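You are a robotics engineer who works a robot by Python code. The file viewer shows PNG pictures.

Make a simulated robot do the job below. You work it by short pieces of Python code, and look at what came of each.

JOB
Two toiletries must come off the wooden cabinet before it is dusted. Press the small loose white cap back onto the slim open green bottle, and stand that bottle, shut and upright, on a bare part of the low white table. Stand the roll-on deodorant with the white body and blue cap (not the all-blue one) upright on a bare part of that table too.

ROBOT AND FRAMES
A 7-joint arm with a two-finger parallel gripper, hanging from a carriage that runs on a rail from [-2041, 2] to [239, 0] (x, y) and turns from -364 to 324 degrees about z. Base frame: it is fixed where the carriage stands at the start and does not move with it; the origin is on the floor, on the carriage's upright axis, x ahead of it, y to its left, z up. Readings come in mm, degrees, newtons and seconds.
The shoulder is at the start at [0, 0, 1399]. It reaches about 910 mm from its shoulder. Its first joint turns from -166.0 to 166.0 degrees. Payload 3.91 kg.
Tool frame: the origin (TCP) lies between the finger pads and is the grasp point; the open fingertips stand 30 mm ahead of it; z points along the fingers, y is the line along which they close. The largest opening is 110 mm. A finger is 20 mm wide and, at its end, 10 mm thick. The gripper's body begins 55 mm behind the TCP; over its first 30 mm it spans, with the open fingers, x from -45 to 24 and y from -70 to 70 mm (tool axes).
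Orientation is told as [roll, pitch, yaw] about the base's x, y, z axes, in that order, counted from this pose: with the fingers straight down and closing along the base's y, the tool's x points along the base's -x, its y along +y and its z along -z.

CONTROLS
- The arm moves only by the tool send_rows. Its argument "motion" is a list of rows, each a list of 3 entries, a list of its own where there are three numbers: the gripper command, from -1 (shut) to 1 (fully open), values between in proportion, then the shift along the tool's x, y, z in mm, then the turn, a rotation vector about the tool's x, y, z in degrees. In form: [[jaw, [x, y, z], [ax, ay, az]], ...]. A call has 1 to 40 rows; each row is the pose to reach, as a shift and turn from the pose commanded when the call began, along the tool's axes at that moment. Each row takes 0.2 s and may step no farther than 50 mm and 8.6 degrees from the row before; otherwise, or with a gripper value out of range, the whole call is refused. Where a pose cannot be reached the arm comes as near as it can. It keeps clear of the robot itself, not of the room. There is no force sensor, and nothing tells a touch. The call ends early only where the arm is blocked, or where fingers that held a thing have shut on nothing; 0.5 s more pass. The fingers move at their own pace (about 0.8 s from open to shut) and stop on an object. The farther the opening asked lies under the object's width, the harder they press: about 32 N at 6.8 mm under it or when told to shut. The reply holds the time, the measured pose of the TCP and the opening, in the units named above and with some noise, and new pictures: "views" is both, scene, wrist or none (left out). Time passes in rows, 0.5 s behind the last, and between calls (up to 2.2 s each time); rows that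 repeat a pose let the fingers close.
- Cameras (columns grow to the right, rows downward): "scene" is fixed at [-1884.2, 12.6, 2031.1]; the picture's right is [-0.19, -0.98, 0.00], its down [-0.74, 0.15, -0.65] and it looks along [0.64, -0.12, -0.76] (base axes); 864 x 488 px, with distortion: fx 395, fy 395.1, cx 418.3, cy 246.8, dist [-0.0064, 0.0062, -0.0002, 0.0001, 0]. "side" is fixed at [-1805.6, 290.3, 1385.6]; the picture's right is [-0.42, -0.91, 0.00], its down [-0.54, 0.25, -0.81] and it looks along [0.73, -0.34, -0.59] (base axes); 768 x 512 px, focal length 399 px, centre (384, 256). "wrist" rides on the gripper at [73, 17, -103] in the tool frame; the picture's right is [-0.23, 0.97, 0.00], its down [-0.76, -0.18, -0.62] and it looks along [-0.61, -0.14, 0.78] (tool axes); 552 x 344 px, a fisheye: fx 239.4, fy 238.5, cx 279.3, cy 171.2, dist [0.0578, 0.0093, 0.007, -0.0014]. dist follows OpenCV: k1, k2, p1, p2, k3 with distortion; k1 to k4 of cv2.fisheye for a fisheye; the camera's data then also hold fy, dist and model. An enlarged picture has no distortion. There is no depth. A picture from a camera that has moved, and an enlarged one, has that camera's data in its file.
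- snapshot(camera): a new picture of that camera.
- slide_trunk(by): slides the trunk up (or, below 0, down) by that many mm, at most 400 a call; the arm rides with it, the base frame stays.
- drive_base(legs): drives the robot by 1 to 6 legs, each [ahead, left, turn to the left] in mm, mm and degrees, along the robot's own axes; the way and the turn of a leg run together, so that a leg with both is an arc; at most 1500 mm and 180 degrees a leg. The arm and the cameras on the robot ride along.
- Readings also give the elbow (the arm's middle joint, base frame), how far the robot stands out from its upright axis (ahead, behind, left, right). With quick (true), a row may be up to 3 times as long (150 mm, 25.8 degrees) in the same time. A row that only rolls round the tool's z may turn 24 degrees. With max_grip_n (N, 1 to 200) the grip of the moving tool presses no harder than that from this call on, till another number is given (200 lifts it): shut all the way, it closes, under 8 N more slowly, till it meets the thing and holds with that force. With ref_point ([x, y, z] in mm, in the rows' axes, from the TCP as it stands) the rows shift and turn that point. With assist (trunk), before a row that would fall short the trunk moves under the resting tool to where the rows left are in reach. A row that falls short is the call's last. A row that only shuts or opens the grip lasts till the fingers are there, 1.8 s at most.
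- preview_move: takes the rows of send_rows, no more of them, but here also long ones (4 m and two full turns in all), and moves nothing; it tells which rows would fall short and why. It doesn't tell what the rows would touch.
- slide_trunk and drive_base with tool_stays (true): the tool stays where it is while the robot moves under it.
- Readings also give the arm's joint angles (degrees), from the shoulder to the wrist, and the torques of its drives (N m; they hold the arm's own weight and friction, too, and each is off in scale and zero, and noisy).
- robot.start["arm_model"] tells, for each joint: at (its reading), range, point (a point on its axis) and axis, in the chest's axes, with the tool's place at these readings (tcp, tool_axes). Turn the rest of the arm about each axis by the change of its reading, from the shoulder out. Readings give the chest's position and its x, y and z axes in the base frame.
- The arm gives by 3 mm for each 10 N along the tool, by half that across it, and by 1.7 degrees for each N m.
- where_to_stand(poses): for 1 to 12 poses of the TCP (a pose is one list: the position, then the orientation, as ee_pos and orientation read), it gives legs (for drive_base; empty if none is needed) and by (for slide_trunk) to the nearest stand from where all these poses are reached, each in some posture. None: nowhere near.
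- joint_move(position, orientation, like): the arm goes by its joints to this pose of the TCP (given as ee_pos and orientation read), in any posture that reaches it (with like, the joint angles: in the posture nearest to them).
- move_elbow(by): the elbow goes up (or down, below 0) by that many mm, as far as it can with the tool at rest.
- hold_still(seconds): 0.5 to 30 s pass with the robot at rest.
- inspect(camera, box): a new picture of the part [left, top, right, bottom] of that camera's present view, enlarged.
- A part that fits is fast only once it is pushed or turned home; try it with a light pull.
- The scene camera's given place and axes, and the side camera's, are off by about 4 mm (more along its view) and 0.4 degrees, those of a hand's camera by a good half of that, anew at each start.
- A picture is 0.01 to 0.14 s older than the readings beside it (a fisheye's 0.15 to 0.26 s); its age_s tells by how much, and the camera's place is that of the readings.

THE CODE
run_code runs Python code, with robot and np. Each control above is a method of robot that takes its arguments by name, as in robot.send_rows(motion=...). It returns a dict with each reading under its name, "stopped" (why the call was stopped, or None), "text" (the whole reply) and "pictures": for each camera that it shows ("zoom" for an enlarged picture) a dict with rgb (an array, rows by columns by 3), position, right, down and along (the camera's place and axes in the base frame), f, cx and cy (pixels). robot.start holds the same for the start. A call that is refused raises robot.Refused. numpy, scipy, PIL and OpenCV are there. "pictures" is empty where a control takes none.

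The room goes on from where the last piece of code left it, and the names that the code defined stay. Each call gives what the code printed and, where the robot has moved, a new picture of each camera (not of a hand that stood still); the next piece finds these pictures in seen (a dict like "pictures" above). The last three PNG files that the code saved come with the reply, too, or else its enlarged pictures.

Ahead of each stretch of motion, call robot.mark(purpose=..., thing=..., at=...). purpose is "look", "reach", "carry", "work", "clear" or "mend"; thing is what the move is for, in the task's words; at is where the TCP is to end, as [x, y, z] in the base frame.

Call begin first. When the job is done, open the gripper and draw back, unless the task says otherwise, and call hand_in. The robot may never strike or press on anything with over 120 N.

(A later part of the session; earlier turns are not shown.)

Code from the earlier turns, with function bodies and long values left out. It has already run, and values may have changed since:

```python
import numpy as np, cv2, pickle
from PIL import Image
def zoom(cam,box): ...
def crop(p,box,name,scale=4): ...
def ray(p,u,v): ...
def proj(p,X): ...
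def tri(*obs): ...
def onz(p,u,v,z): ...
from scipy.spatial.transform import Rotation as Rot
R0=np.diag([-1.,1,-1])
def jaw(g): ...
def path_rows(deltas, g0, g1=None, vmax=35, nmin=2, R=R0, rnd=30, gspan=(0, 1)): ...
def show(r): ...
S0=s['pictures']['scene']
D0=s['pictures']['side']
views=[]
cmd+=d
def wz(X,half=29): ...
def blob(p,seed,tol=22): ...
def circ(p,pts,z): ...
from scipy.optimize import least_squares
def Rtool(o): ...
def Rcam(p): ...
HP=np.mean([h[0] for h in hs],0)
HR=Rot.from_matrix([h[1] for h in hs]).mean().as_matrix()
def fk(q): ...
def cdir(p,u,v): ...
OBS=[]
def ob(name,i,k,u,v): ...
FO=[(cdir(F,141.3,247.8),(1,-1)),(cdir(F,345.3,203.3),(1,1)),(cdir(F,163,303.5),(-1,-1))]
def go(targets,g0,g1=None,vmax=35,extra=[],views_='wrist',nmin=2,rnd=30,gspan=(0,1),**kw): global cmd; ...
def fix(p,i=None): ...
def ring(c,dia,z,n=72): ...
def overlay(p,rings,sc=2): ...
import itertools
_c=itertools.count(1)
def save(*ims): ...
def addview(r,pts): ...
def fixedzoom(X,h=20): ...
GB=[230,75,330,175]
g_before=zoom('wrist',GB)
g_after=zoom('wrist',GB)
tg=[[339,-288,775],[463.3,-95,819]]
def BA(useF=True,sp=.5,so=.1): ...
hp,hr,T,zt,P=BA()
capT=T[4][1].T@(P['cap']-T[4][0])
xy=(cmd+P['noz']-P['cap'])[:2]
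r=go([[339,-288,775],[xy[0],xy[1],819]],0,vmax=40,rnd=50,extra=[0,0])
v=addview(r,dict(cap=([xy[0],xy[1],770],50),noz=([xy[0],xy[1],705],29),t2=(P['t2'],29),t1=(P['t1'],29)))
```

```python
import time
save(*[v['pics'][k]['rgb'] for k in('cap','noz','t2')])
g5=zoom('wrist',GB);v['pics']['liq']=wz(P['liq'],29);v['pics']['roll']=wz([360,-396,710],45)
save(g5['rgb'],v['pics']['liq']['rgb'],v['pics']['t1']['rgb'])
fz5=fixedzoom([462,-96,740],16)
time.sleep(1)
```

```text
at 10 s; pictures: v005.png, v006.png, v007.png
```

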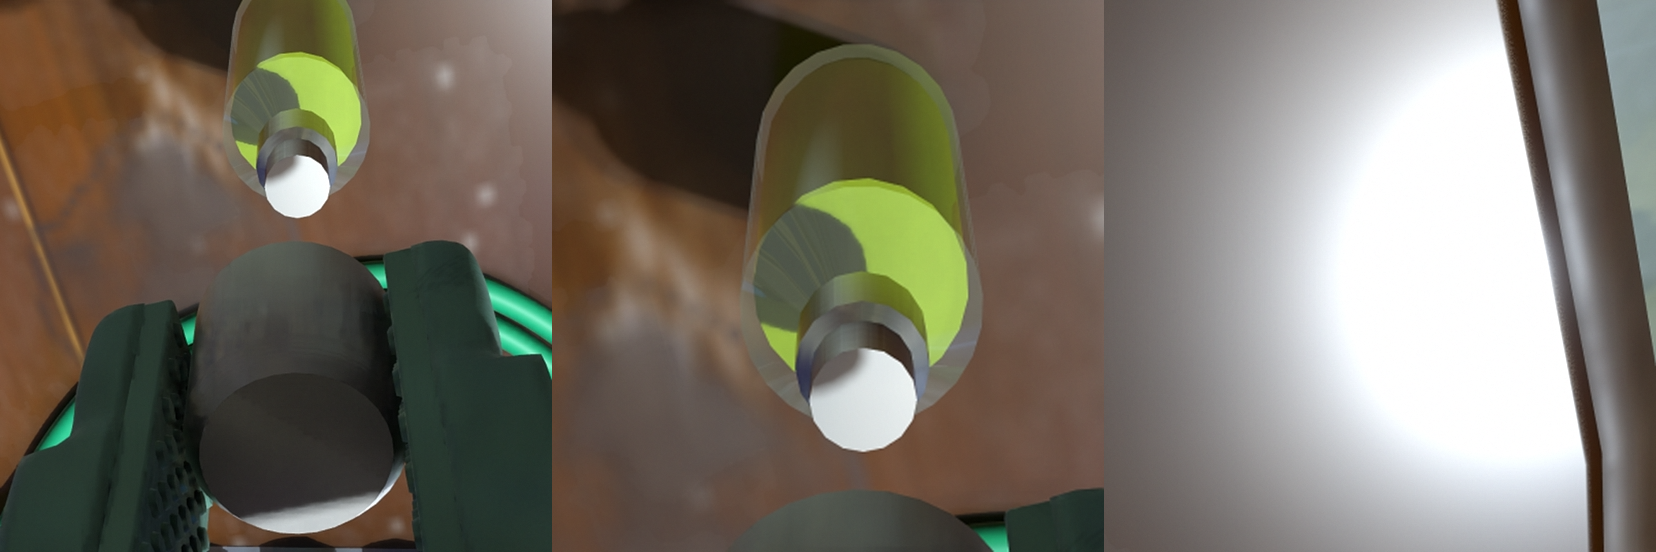

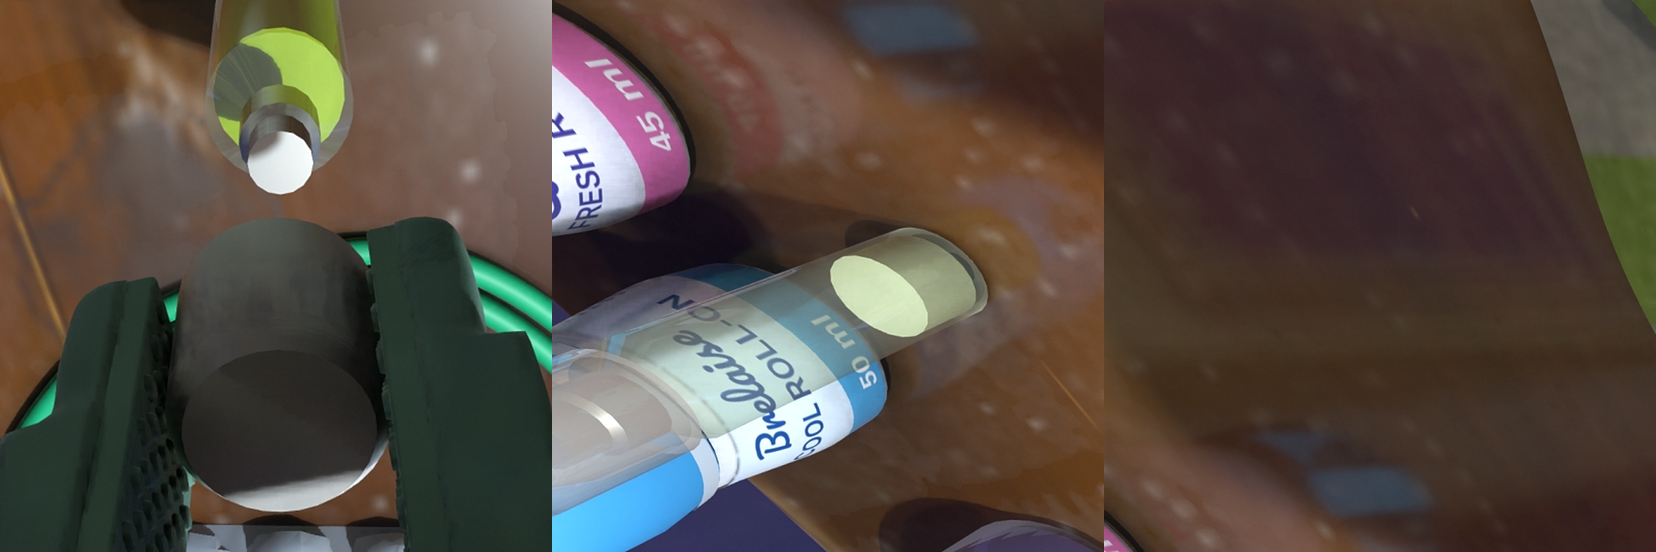

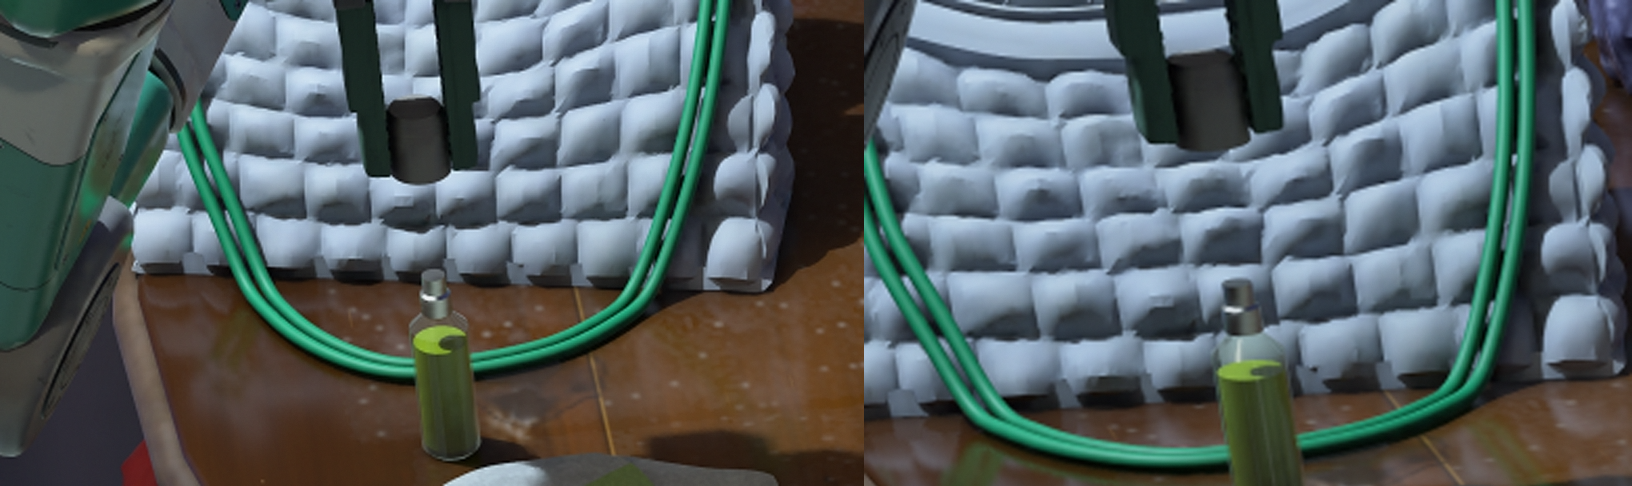

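```python
ob('noz',5,'noz',863.3-552,399.3);ob('gl',5,'noz',861.5-552,279);ob('liq',5,'liq',879.5-552,296);ob('t1',5,'t1',1415-1104,214)
views[5]['loose']=1.5
hp,hr,T,zt,P=BA()
capT=T[4][1].T@(P['cap']-T[4][0]);print('cap in tool',capT)
capB=capT+T[4][1].T@np.array([0,0,zt-P['cap'][2]])
cb=T[5][0]+T[5][1]@capB;print('cap bottom',cb,'noz-capB',P['noz']-cb)
# cross-check with the fixed cameras
a=tri((fz5[0],415,107),(fz5[1],1206-864,58));b=tri((fz5[0],432.5,274),(fz5[1],1236.5-864,284));print(a,b)
for p,(u1,v1),(u2,v2) in((fz5[0],(420,168),(432.5,274)),(fz5[1],(1214.5-864,139),(1236.5-864,284))):
    out=[]
    for u,w in((u1,v1),(u2,v2)):
        o,d=ray(p,u,w);out.append(o+d*(462-o[0])/d[0])
    print(out[1]-out[0])
n=P['noz'];ct=T[5][0]+T[5][1]@capT
save(overlay(fix(v['pics']['noz'],5),[ring(n,9.4,n[2]),ring(n,12.7,n[2]-8),ring(n,12.7,n[2]-17),ring(n,24.3,n[2]-23),ring(n,24,zt)]),overlay(fix(v['pics']['cap'],5),[ring(ct,21,ct[2]),ring(cb,24.7,cb[2])]))
time.sleep(1)
```

```text
cost 32.0 he [-0.41 -0.49 -0.23 -0.01 -0.11 -0.03] [0.92 0.47 1.62 0.08 0.11 0.11] zt 658.5 1.69 hg 28.5
   [ 290.99 -458.48 1013.72] [-0.09  0.01 -0.02]
   [ 338.39 -287.58  969.2 ] [-0.06 -0.14 -0.14]
   [ 338.47 -286.58  769.4 ] [ 0.1  -0.16 -0.09]
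   [ 339.02 -289.92  696.64] [ 0.16 -0.07 -0.07]
   [ 339.   -290.23  692.93] [ 0.14 -0.18 -0.03]
   [462.12 -96.92 818.67] [ 0.07 -0.18 -0.2 ]
{'cap': [338.8, -290.3, 685.0], 'coin': [245.9, -398.3, 660.6], 'gl': [461.8, -96.1, 708.1], 'liq': [412.1, -351.5, 677.6], 'noz': [462.4, -96.2, 737.4], 't1': [331.1, -266.3, 658.5], 't2': [449.9, -14.5, 658.5]}
cap in tool [ 0.26484084 -0.12245908  7.93079667]
cap bottom [461.88157423 -97.06982449 784.20876764] noz-capB [  0.48543007   0.87946778 -46.78982737]
(array([461.1, -92.1, 805.7]), [2.8, 2.8]) (array([465.8, -91.3, 730.3]), [3.4, 3.4])
[  0.          -0.24307944 -46.88119981]
[  0.           0.57134872 -47.75523711]
at 10 s; pictures: none, as the robot has not moved
```

View /workdir/runs/start0/v008.png

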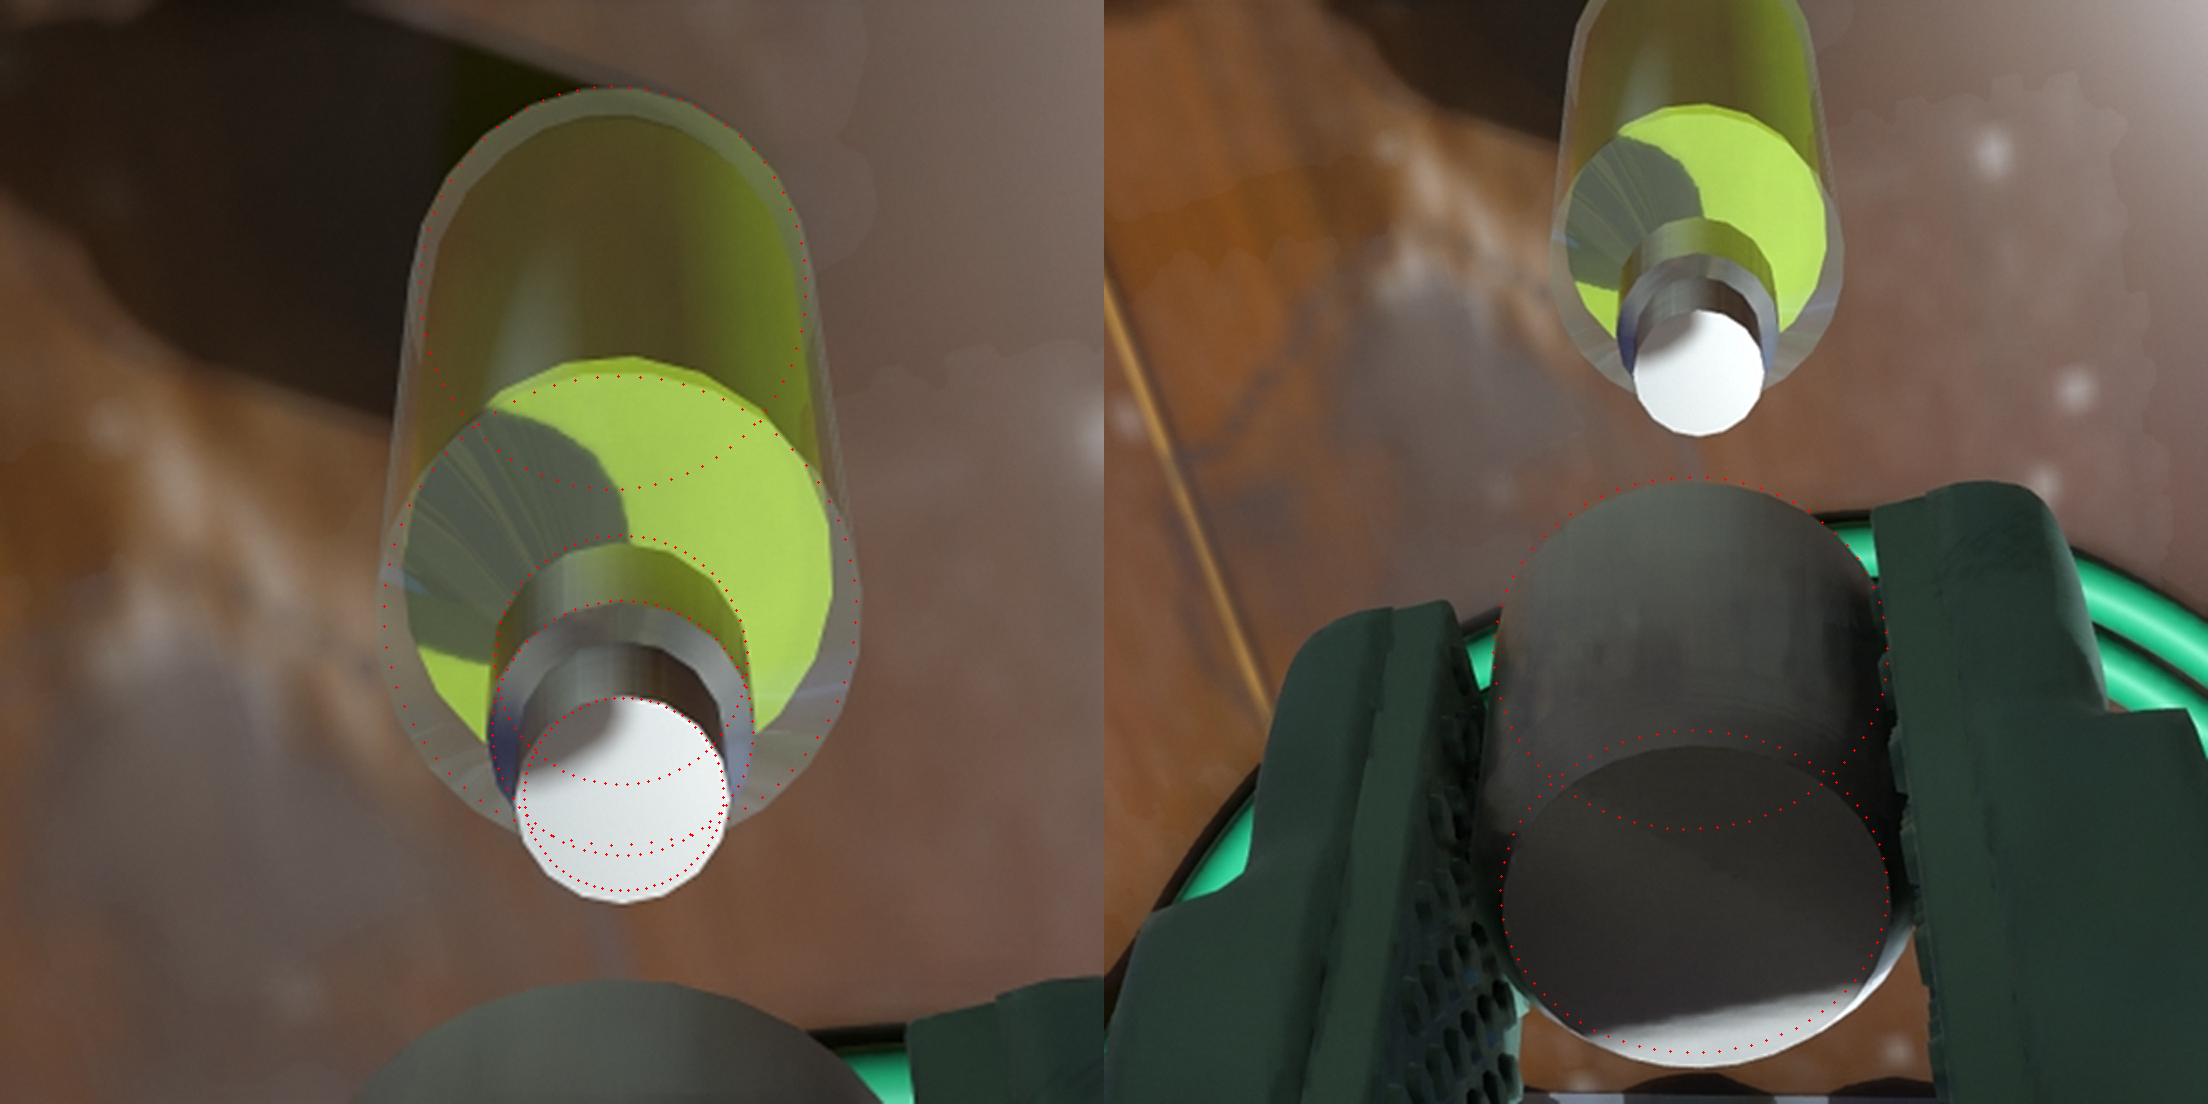

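```python
xy=cmd[:2]+[0.3,0.7]
r=go([[xy[0],xy[1],774.5]],0,vmax=18,extra=[0,0])
v=addview(r,dict(cap=([xy[0],xy[1],725],50),noz=([xy[0],xy[1],690],29),liq=(P['liq'],29)))
v['pics']['t1']=wz(P['t1'],29);v['pics']['t2']=wz(P['t2'],29)
save(v['pics']['t1']['rgb'],v['pics']['t2']['rgb'])
fz6=fixedzoom([462,-96,725],12)
```

```text
{'stopped': None, 'time_s': 11.4, 'ee_pos': [460.9, -94.7, 774.2], 'orientation': [0.1, -0.2, -0.1], 'finger_gap': 23.9, 'joint angles': [-34.6, 29.2, 62.7, 97.0, -27.1, -109.1, -34.2], 'joint torques': [-2.24, 12.63, -4.62, 7.36, 0.09, 0.18, 0.47], 'chest position': [-0.6, 0.9, 1199.2], 'robot x, y, heading': [0.1, -2.8, 0.0]}
view 6
at 11 s; pictures: scene, wrist, side, v009.png, v010.png, v011.png
```

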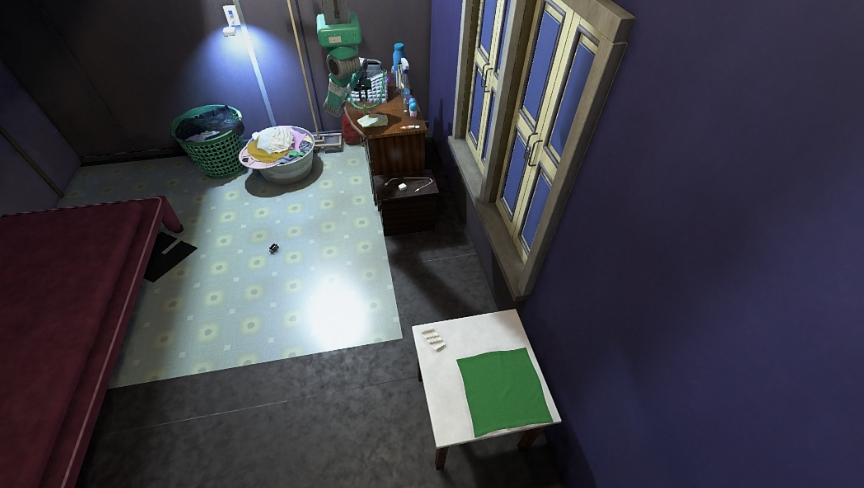

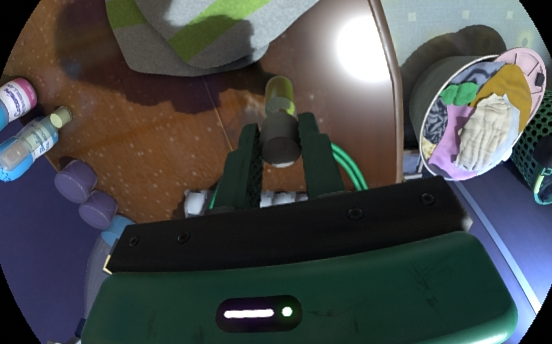

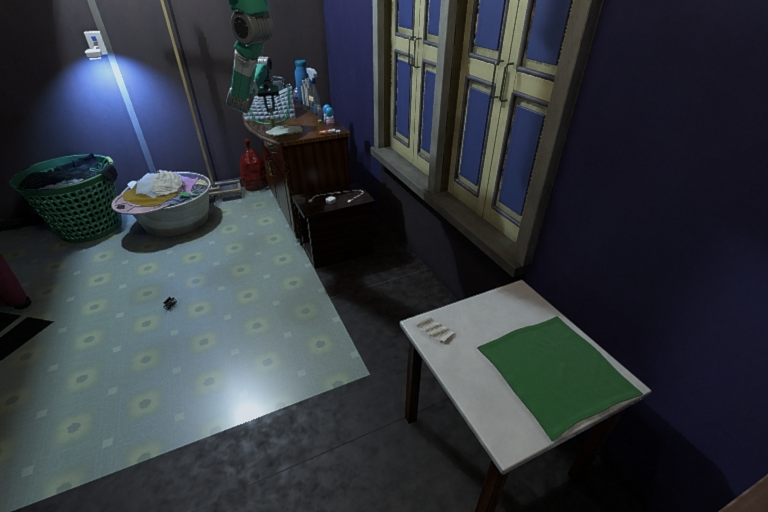

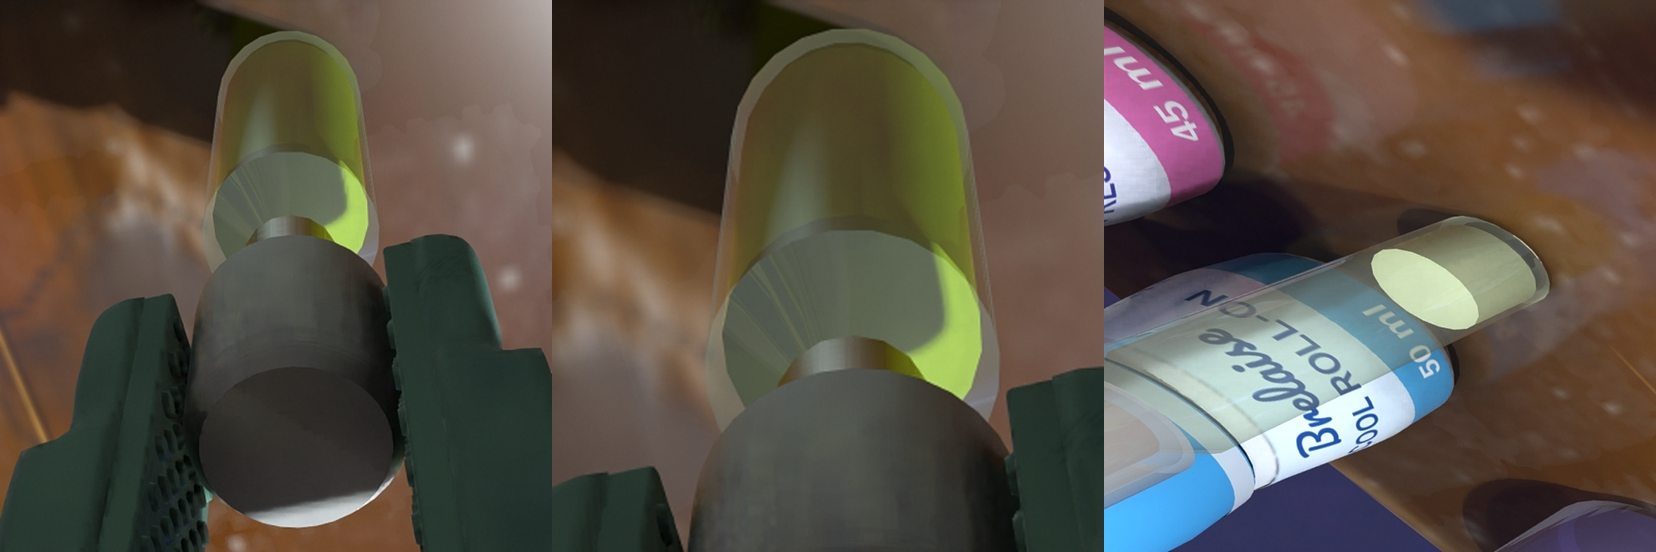

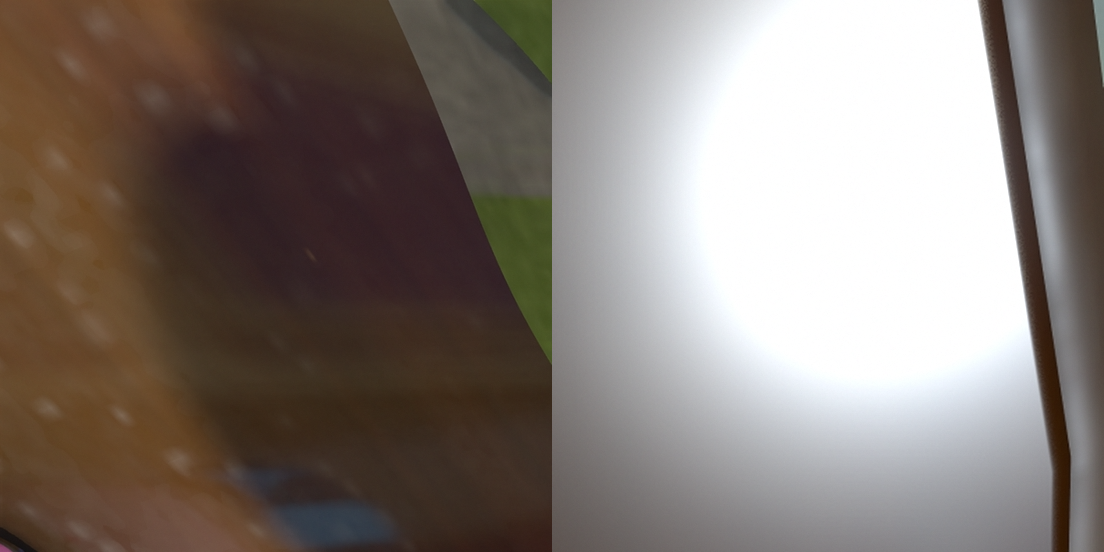

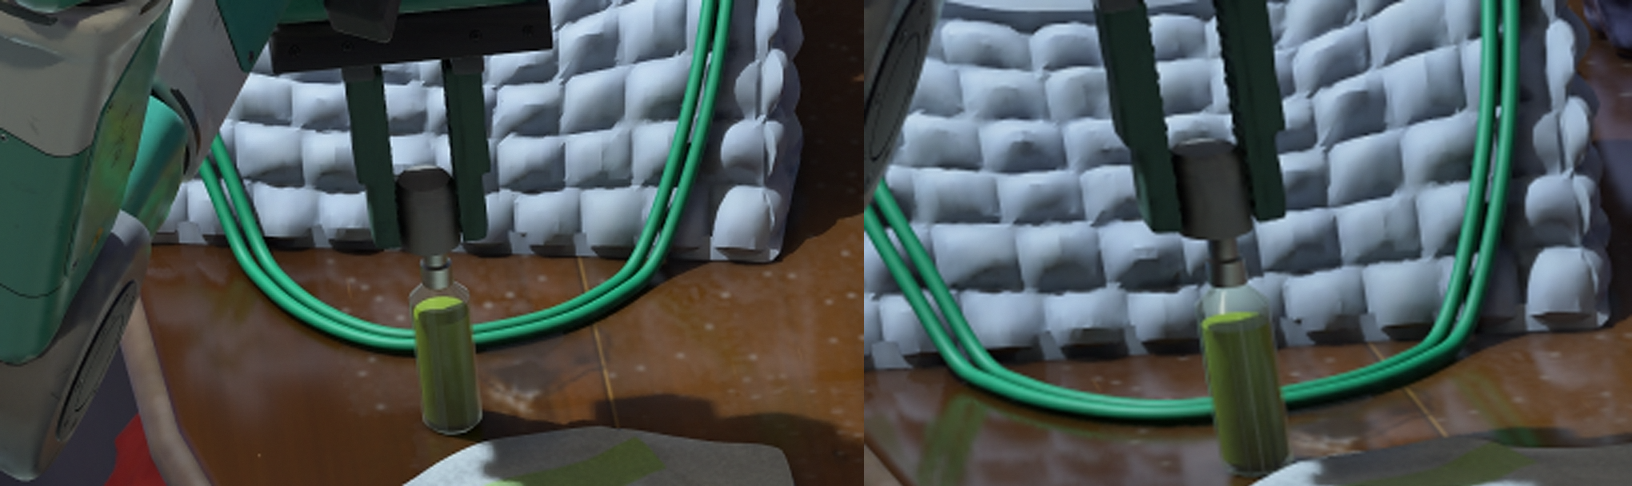

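```python
ob('liq',6,'liq',1425-1104,289);ob('t1',6,'t1',310.5,255)
# liquid disc: centre from its visible arc
pts=[(722.5-552,340),(727-552,300),(760-552,259),(800-552,238),(857-552,229.5),(915-552,242),(956-552,274),(977-552,310),(982-552,348),(973-552,385)]
q=fix(v['pics']['noz']);zrel=P['gl'][2]-774.3
c2,dia=circ(q,pts,zrel);print('liquid centre rel TCP',c2,dia)
uv=proj(q,[c2[0],c2[1],zrel])[0];print(uv);ob('gl',6,'noz',*uv)
views[6]['loose']=1.5
hp,hr,T,zt,P=BA()
capT=T[4][1].T@(P['cap']-T[4][0]);capB=capT+T[4][1].T@np.array([0,0,zt-P['cap'][2]])
cb=T[6][0]+T[6][1]@capB;print('cap bottom',cb,'noz-capB',P['noz']-cb,'gl-capB',P['gl']-cb)
n=P['noz']
up=lambda p,b:cv2.resize(p['rgb'][b[1]:b[3],b[0]:b[2]],None,fx=4,fy=4,interpolation=cv2.INTER_CUBIC)
gam=lambda im:(255*(im/255.)**.6).astype(np.uint8)
save(overlay(fix(v['pics']['noz'],6),[ring(n,12.7,n[2]-17),ring(n,24.3,n[2]-23),ring(n,24,zt),ring(cb,24.7,cb[2])]),gam(up(fz6[0],(370,150,500,426))),gam(up(fz6[1],(296,130,426,406))))
import glob;print(sorted(glob.glob('v*.png'))[-1])
```

```text
liquid centre rel TCP [ 0.74 -0.79] 22.87
[298.63588409 354.18385228]
cost 39.8 he [-0.39 -0.49 -0.22 -0.01 -0.12 -0.02] [0.92 0.46 1.62 0.08 0.1  0.1 ] zt 658.6 1.67 hg 28.5
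   [ 290.97 -458.5  1013.74] [-0.08  0.01 -0.05]
   [ 338.42 -287.61  969.27] [-0.05 -0.14 -0.17]
   [ 338.5  -286.57  769.46] [ 0.11 -0.17 -0.12]
   [ 339.06 -289.89  696.71] [ 0.17 -0.07 -0.1 ]
   [ 339.04 -290.2   693.  ] [ 0.16 -0.18 -0.07]
   [462.3  -97.02 818.77] [ 0.09 -0.17 -0.22]
   [461.35 -95.47 773.99] [-0.   -0.18  0.09]
{'cap': [338.8, -290.3, 685.0], 'coin': [245.9, -398.1, 660.6], 'gl': [462.0, -96.2, 708.2], 'liq': [412.2, -351.5, 677.4], 'noz': [462.5, -96.2, 737.6], 't1': [331.1, -266.3, 658.6], 't2': [450.1, -14.5, 658.6]}
cap bottom [461.11702113 -95.67001751 739.60445859] noz-capB [ 1.40072185 -0.57646158 -2.04217693] gl-capB [  0.88062675  -0.49585063 -31.37757233]
v012.png
at 11 s; pictures: none, as the robot has not moved
```

View /workdir/runs/start0/v012.png

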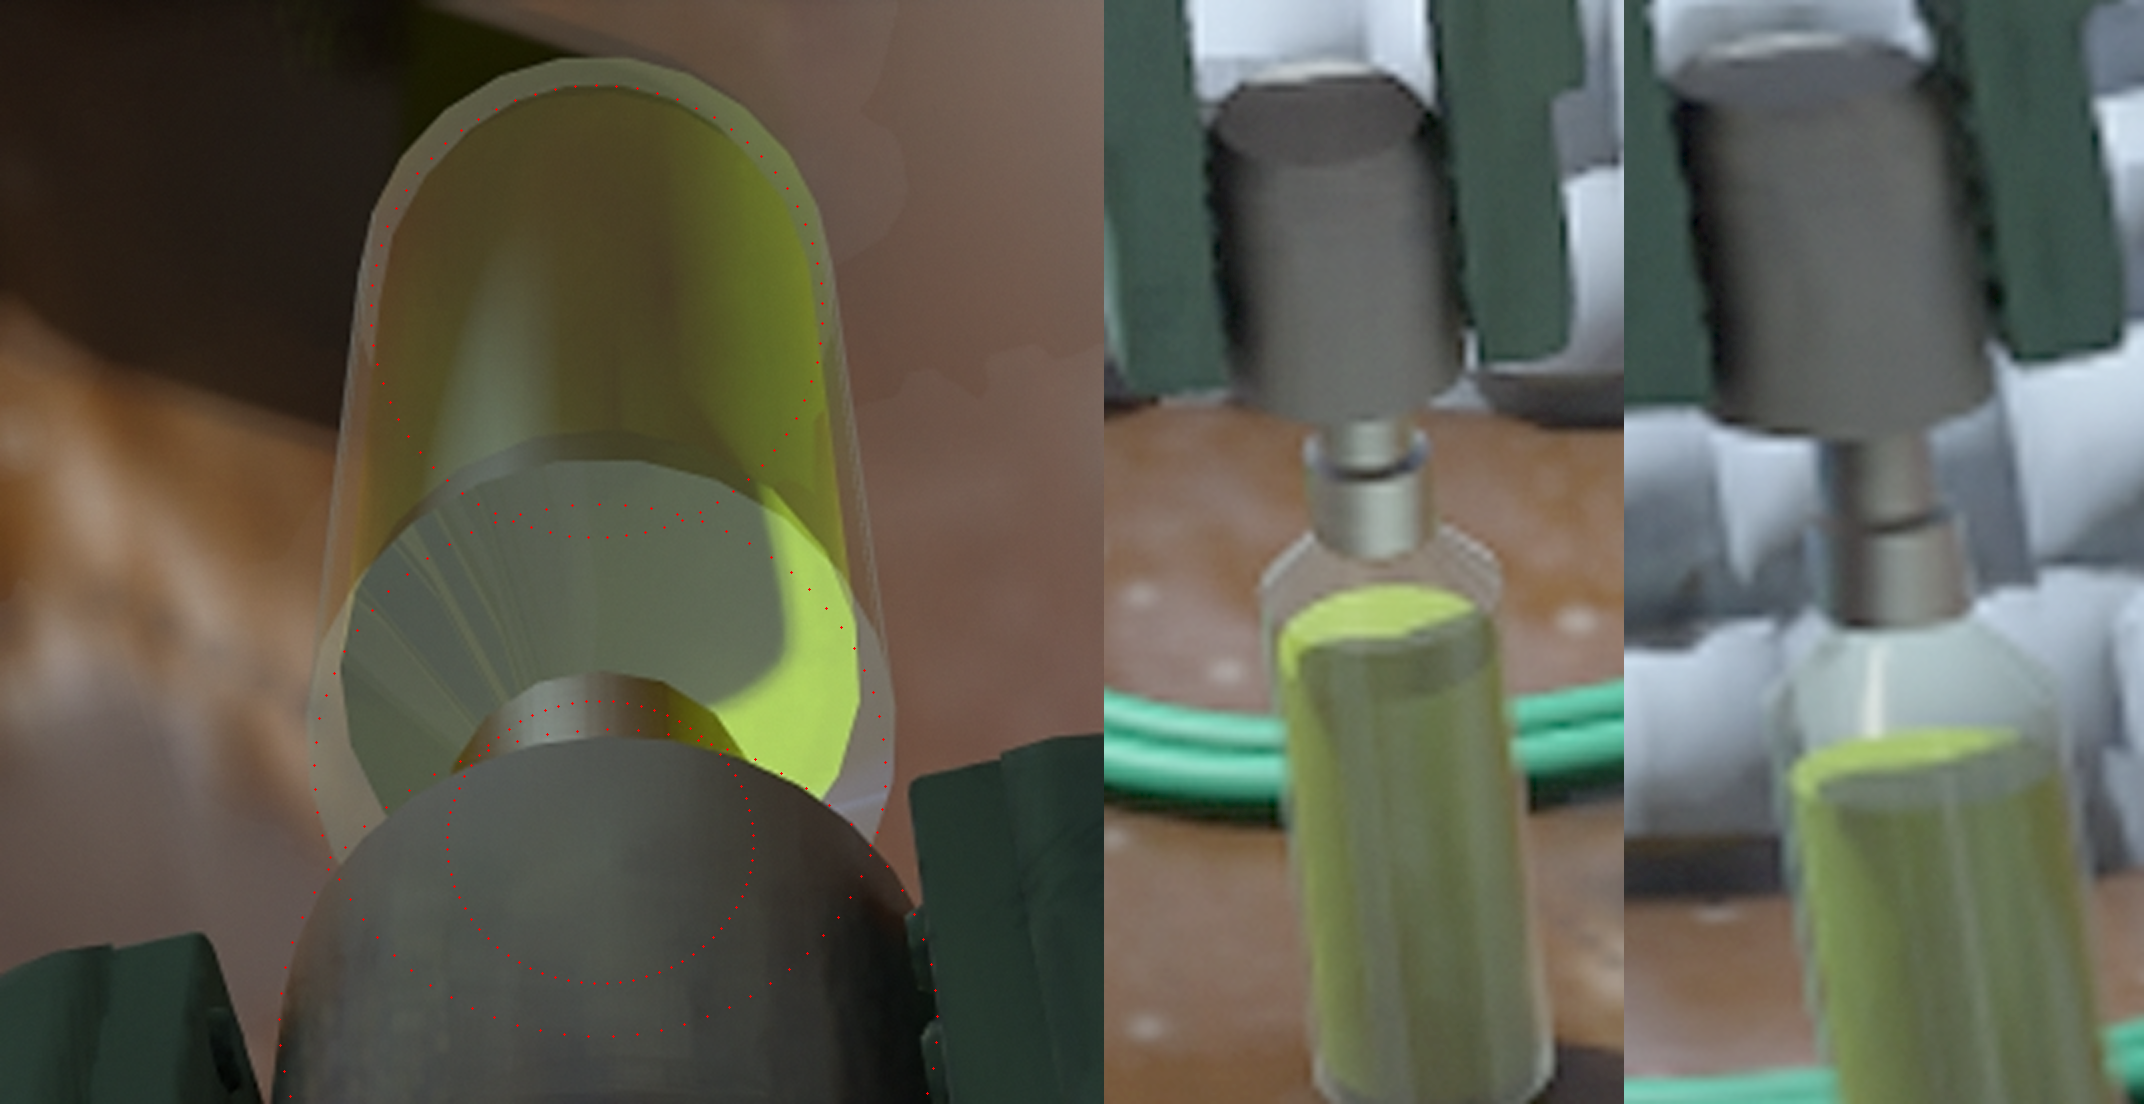

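```python
OBS[:]=[o for o in OBS if not(o[0]=='gl' and o[1] in(5,6))]
ob('gl',5,'noz',309,283);ob('gl',6,'noz',300,336.5)
hp,hr,T,zt,P=BA()
capT=T[4][1].T@(P['cap']-T[4][0]);capB=capT+T[4][1].T@np.array([0,0,zt-P['cap'][2]])
cb=T[6][0]+T[6][1]@capB;print('cap bottom',cb,'noz-capB',P['noz']-cb,'gl-capB',P['gl']-cb)
for vv in views[4:]:print([a.round(2) for a in fk(vv['r']['joint angles'])],vv['cmd'])
for p,(u1,v1),(u2,v2) in((fz6[0],(370+(1343-1104)/4,150+340/4),(370+(1370-1104)/4,150+490/4)),(fz6[1],(296+(1846-1624)/4,130+380/4),(296+(1895-1624)/4,130+570/4))):
    out=[]
    for u,w in((u1,v1),(u2,v2)):
        o,d=ray(p,u,w);out.append(o+d*(462-o[0])/d[0])
    print(out[1]-out[0])
```

```text
cost 31.4 he [-0.39 -0.54 -0.21 -0.   -0.11 -0.08] [0.92 0.46 1.62 0.08 0.1  0.1 ] zt 658.5 1.67 hg 28.5
   [ 291.02 -458.48 1013.72] [-0.09 -0.   -0.02]
   [ 338.34 -287.53  969.16] [-0.07 -0.14 -0.14]
   [ 338.41 -286.56  769.37] [ 0.09 -0.16 -0.08]
   [ 338.97 -289.92  696.61] [ 0.16 -0.08 -0.07]
   [ 338.95 -290.22  692.9 ] [ 0.14 -0.18 -0.03]
   [461.78 -96.77 818.56] [ 0.08 -0.15 -0.15]
   [462.06 -95.74 774.57] [ 0.1  -0.17 -0.13]
{'cap': [338.7, -290.3, 684.9], 'coin': [246.0, -398.3, 660.5], 'gl': [461.6, -96.0, 708.0], 'liq': [412.2, -351.4, 677.5], 'noz': [462.0, -96.1, 737.4], 't1': [331.0, -266.3, 658.5], 't2': [449.5, -14.4, 658.4]}
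cap bottom [461.81660317 -95.86910725 740.12197427] noz-capB [ 0.2209597  -0.19789871 -2.75685985] gl-capB [ -0.20172144  -0.11473257 -32.1112406 ]
[array([ 338.79, -289.75, -506.11]), array([ 0.16, -0.18, -0.14])] [ 338.9 -290.3  693. ]
[array([ 461.91,  -96.51, -380.2 ]), array([ 0.03, -0.21, -0.04])] [461.98189223 -97.07423346 819.        ]
[array([ 461.72,  -95.88, -425.31]), array([ 0.13, -0.18, -0.16])] [462.28189223 -96.37423346 774.5       ]
[  0.          -1.02647968 -16.62498963]
[  0.          -1.48849951 -16.09381444]
at 11 s; pictures: none, as the robot has not moved
```

```python
xy=cmd[:2]+[-0.2,-0.45]
robot.mark(purpose='work',thing='white cap onto the slim green bottle',at=[float(xy[0]),float(xy[1]),750])
r=go([[xy[0],xy[1],772.5],[xy[0],xy[1],760]],0,vmax=6,extra=[0])
v=addview(r,dict(cap=([xy[0],xy[1],715],55),noz=([xy[0],xy[1],690],32),liq=(P['liq'],29)))
g7=zoom('wrist',GB);save(g5['rgb'],g7['rgb'])
fz7=fixedzoom([462,-96,725],12)
print(fk(r['joint angles']))
```

```text
{'stopped': None, 'time_s': 12.6, 'ee_pos': [460.8, -96.2, 759.6], 'orientation': [0.1, -0.2, -0.1], 'finger_gap': 23.9, 'joint angles': [-35.4, 29.0, 64.5, 95.4, -27.0, -106.8, -34.2], 'joint torques': [-1.98, 11.37, -4.08, 6.92, 0.1, 0.34, 0.42], 'chest position': [-0.6, 0.8, 1199.6], 'robot x, y, heading': [0.1, -2.8, 0.0]}
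view 7
(array([ 461.56711459,  -97.01118561, -440.13756627]), array([ 0.12649544, -0.16612996, -0.21343912]))
at 13 s; pictures: scene, wrist, side, v013.png, v014.png, v015.png
```

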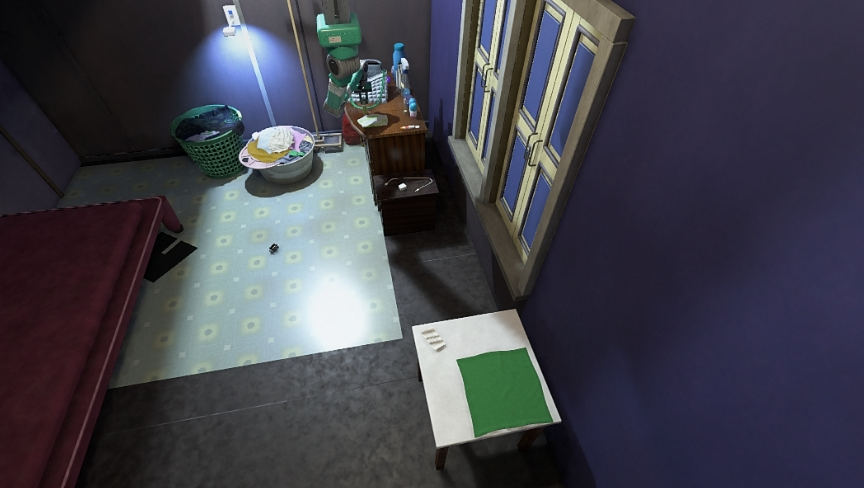

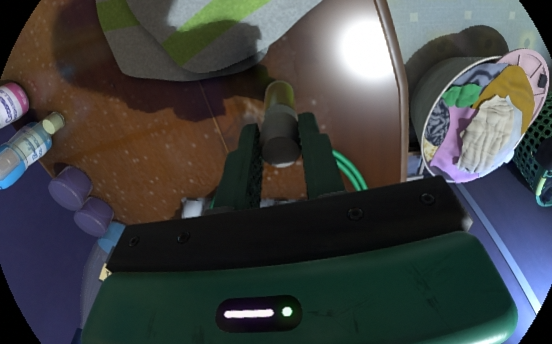

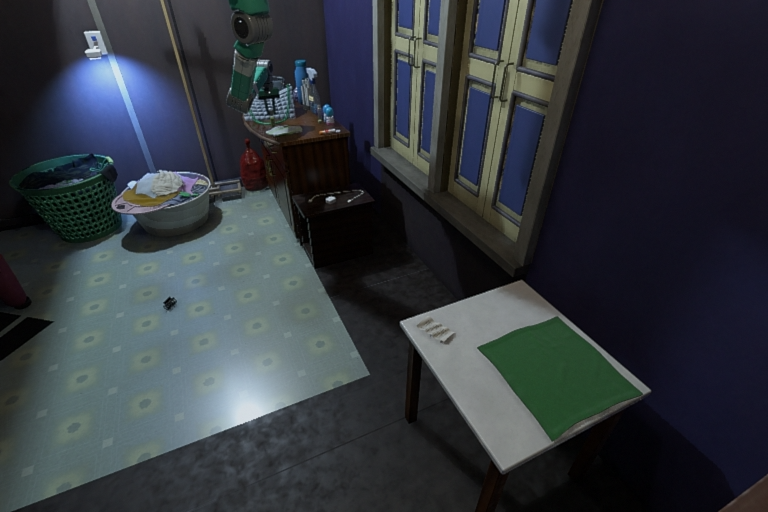

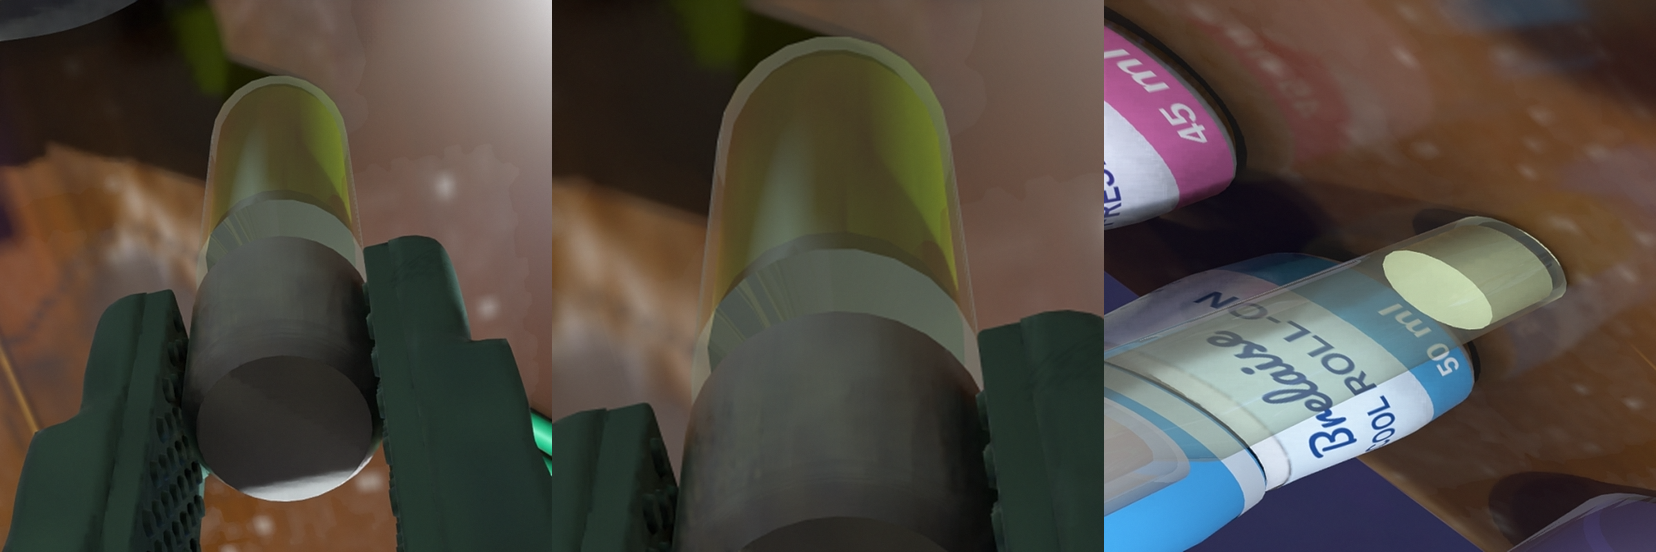

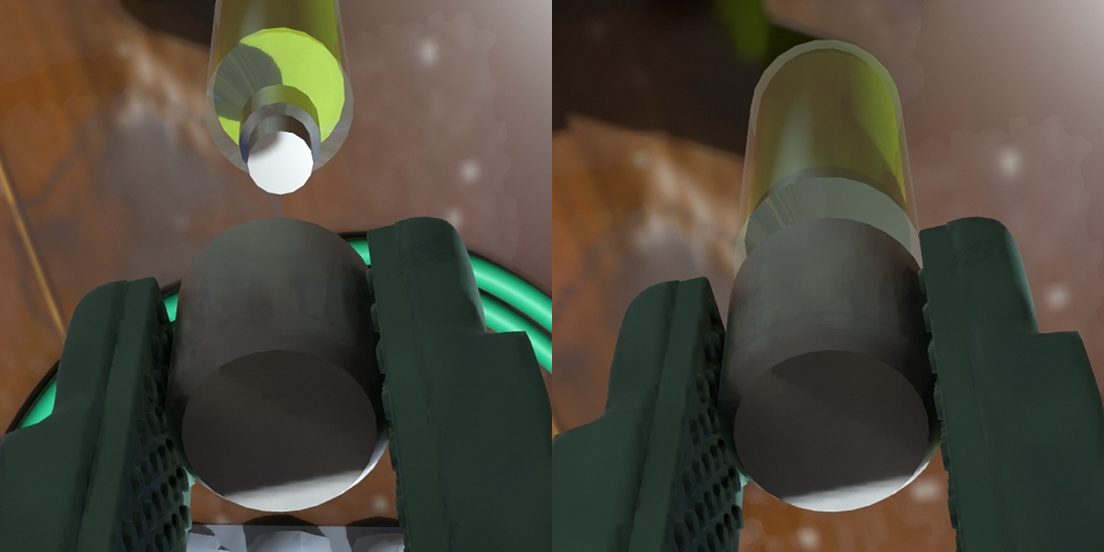

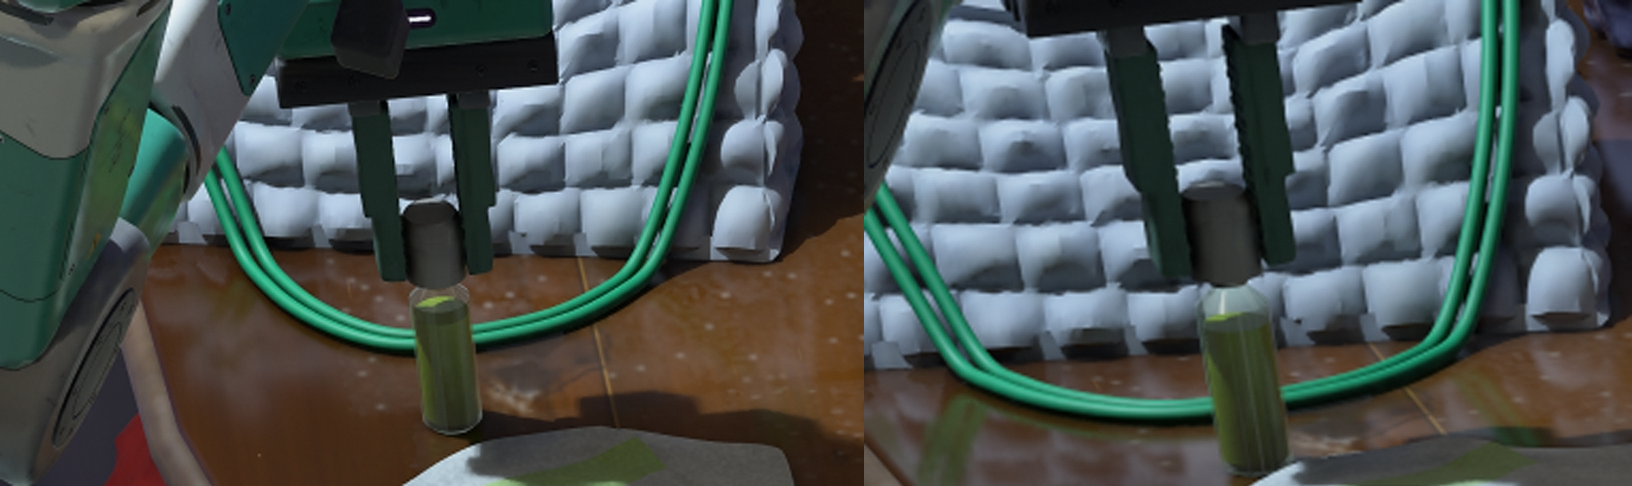

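```python
r=go([[xy[0],xy[1],743]],0,vmax=5,extra=[0])
g8=zoom('wrist',GB);save(g7['rgb'],g8['rgb'])
fz8=fixedzoom([462,-96,725],12)
print(fk(r['joint angles']))
```

```text
{'stopped': None, 'time_s': 14.2, 'ee_pos': [464.8, -97.5, 752.9], 'orientation': [0.0, -0.5, -0.2], 'finger_gap': 24.6, 'joint angles': [-35.5, 28.6, 64.5, 94.6, -26.4, -105.6, -33.7], 'joint torques': [-2.91, 3.49, 0.56, -0.97, 0.38, 0.59, 0.47], 'chest position': [2.3, -1.2, 1200.1], 'robot x, y, heading': [0.1, -2.8, 0.0]}
(array([ 463.4199426 ,  -96.15944261, -446.62117413]), array([ 0.01719395, -0.50925557, -0.10026107]))
at 14 s; pictures: scene, wrist, side, v016.png, v017.png
```

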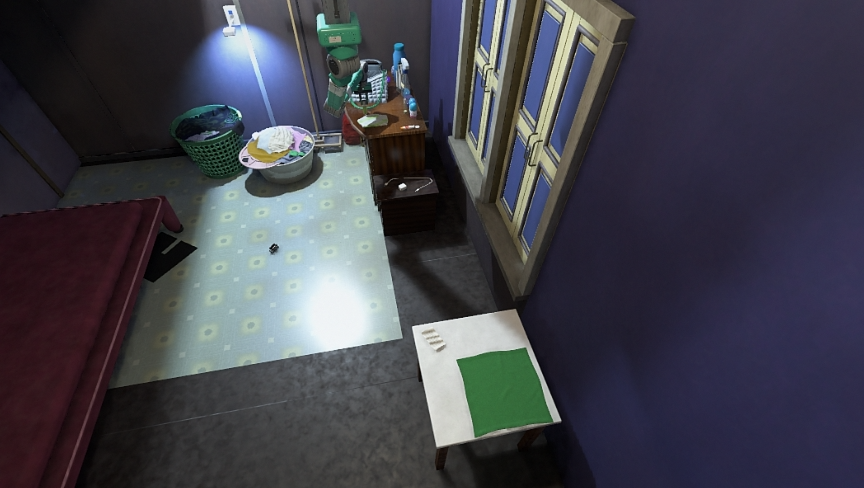

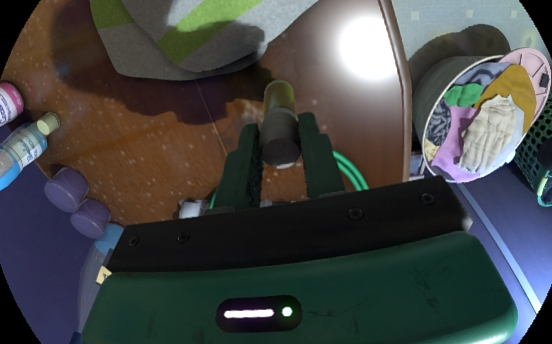

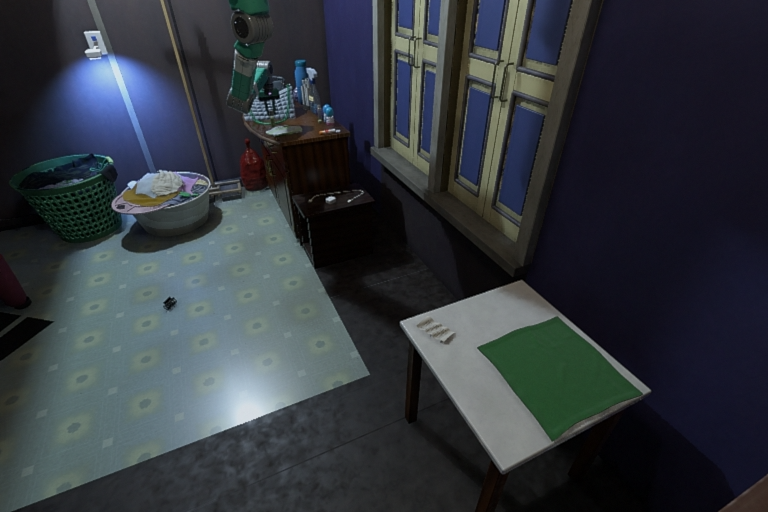

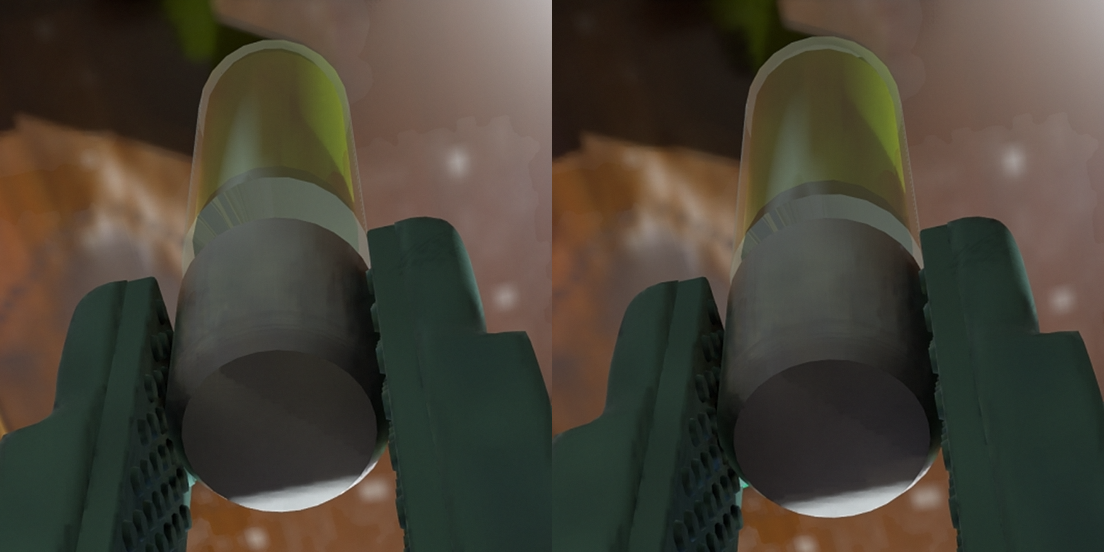

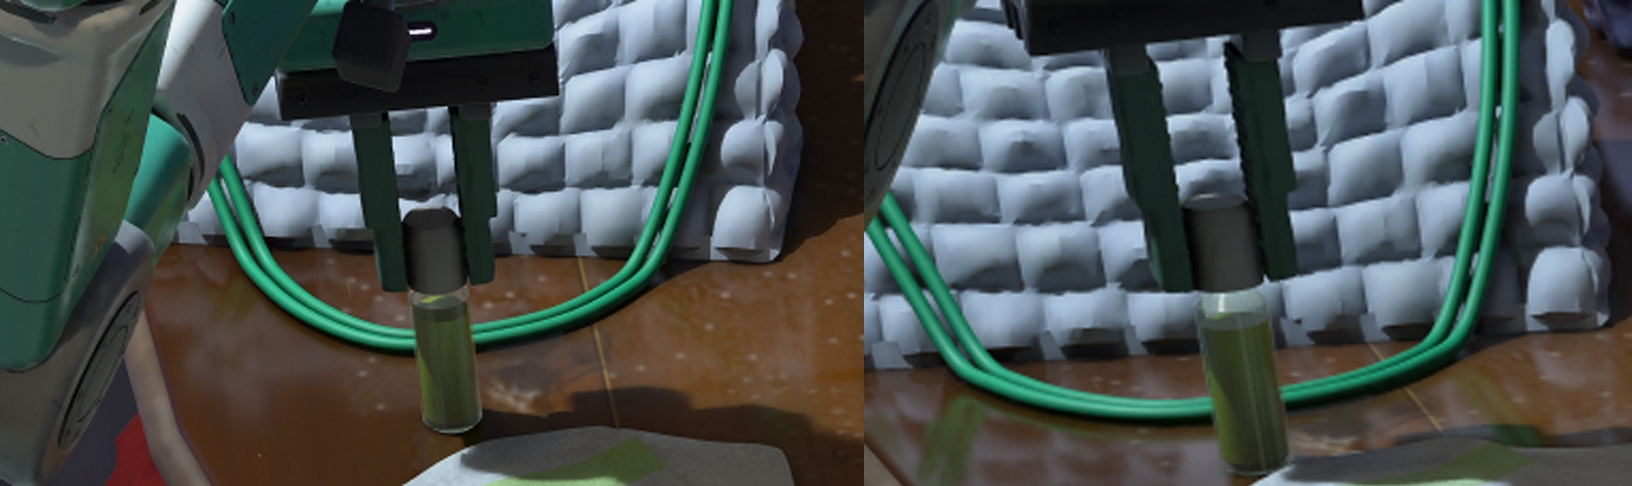

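```python
u,w=proj(D0,[413,-348,730])[0];c1=zoom('side',[int(u-12),int(w-12),int(u+12),int(w+12)])
uu,ww=proj(c1,[413,-348,725])[0].astype(int)
save(gam(up(c1,(uu-65,ww-138,uu+65,ww+138))),gam(up(fz6[1],(296,130,426,406))),gam(up(fz7[1],(296,130,426,406))),gam(up(fz8[1],(296,130,426,406))))
print(sorted(glob.glob('v*.png'))[-1])
```

```text
v018.png
at 14 s; pictures: none, as the robot has not moved
```

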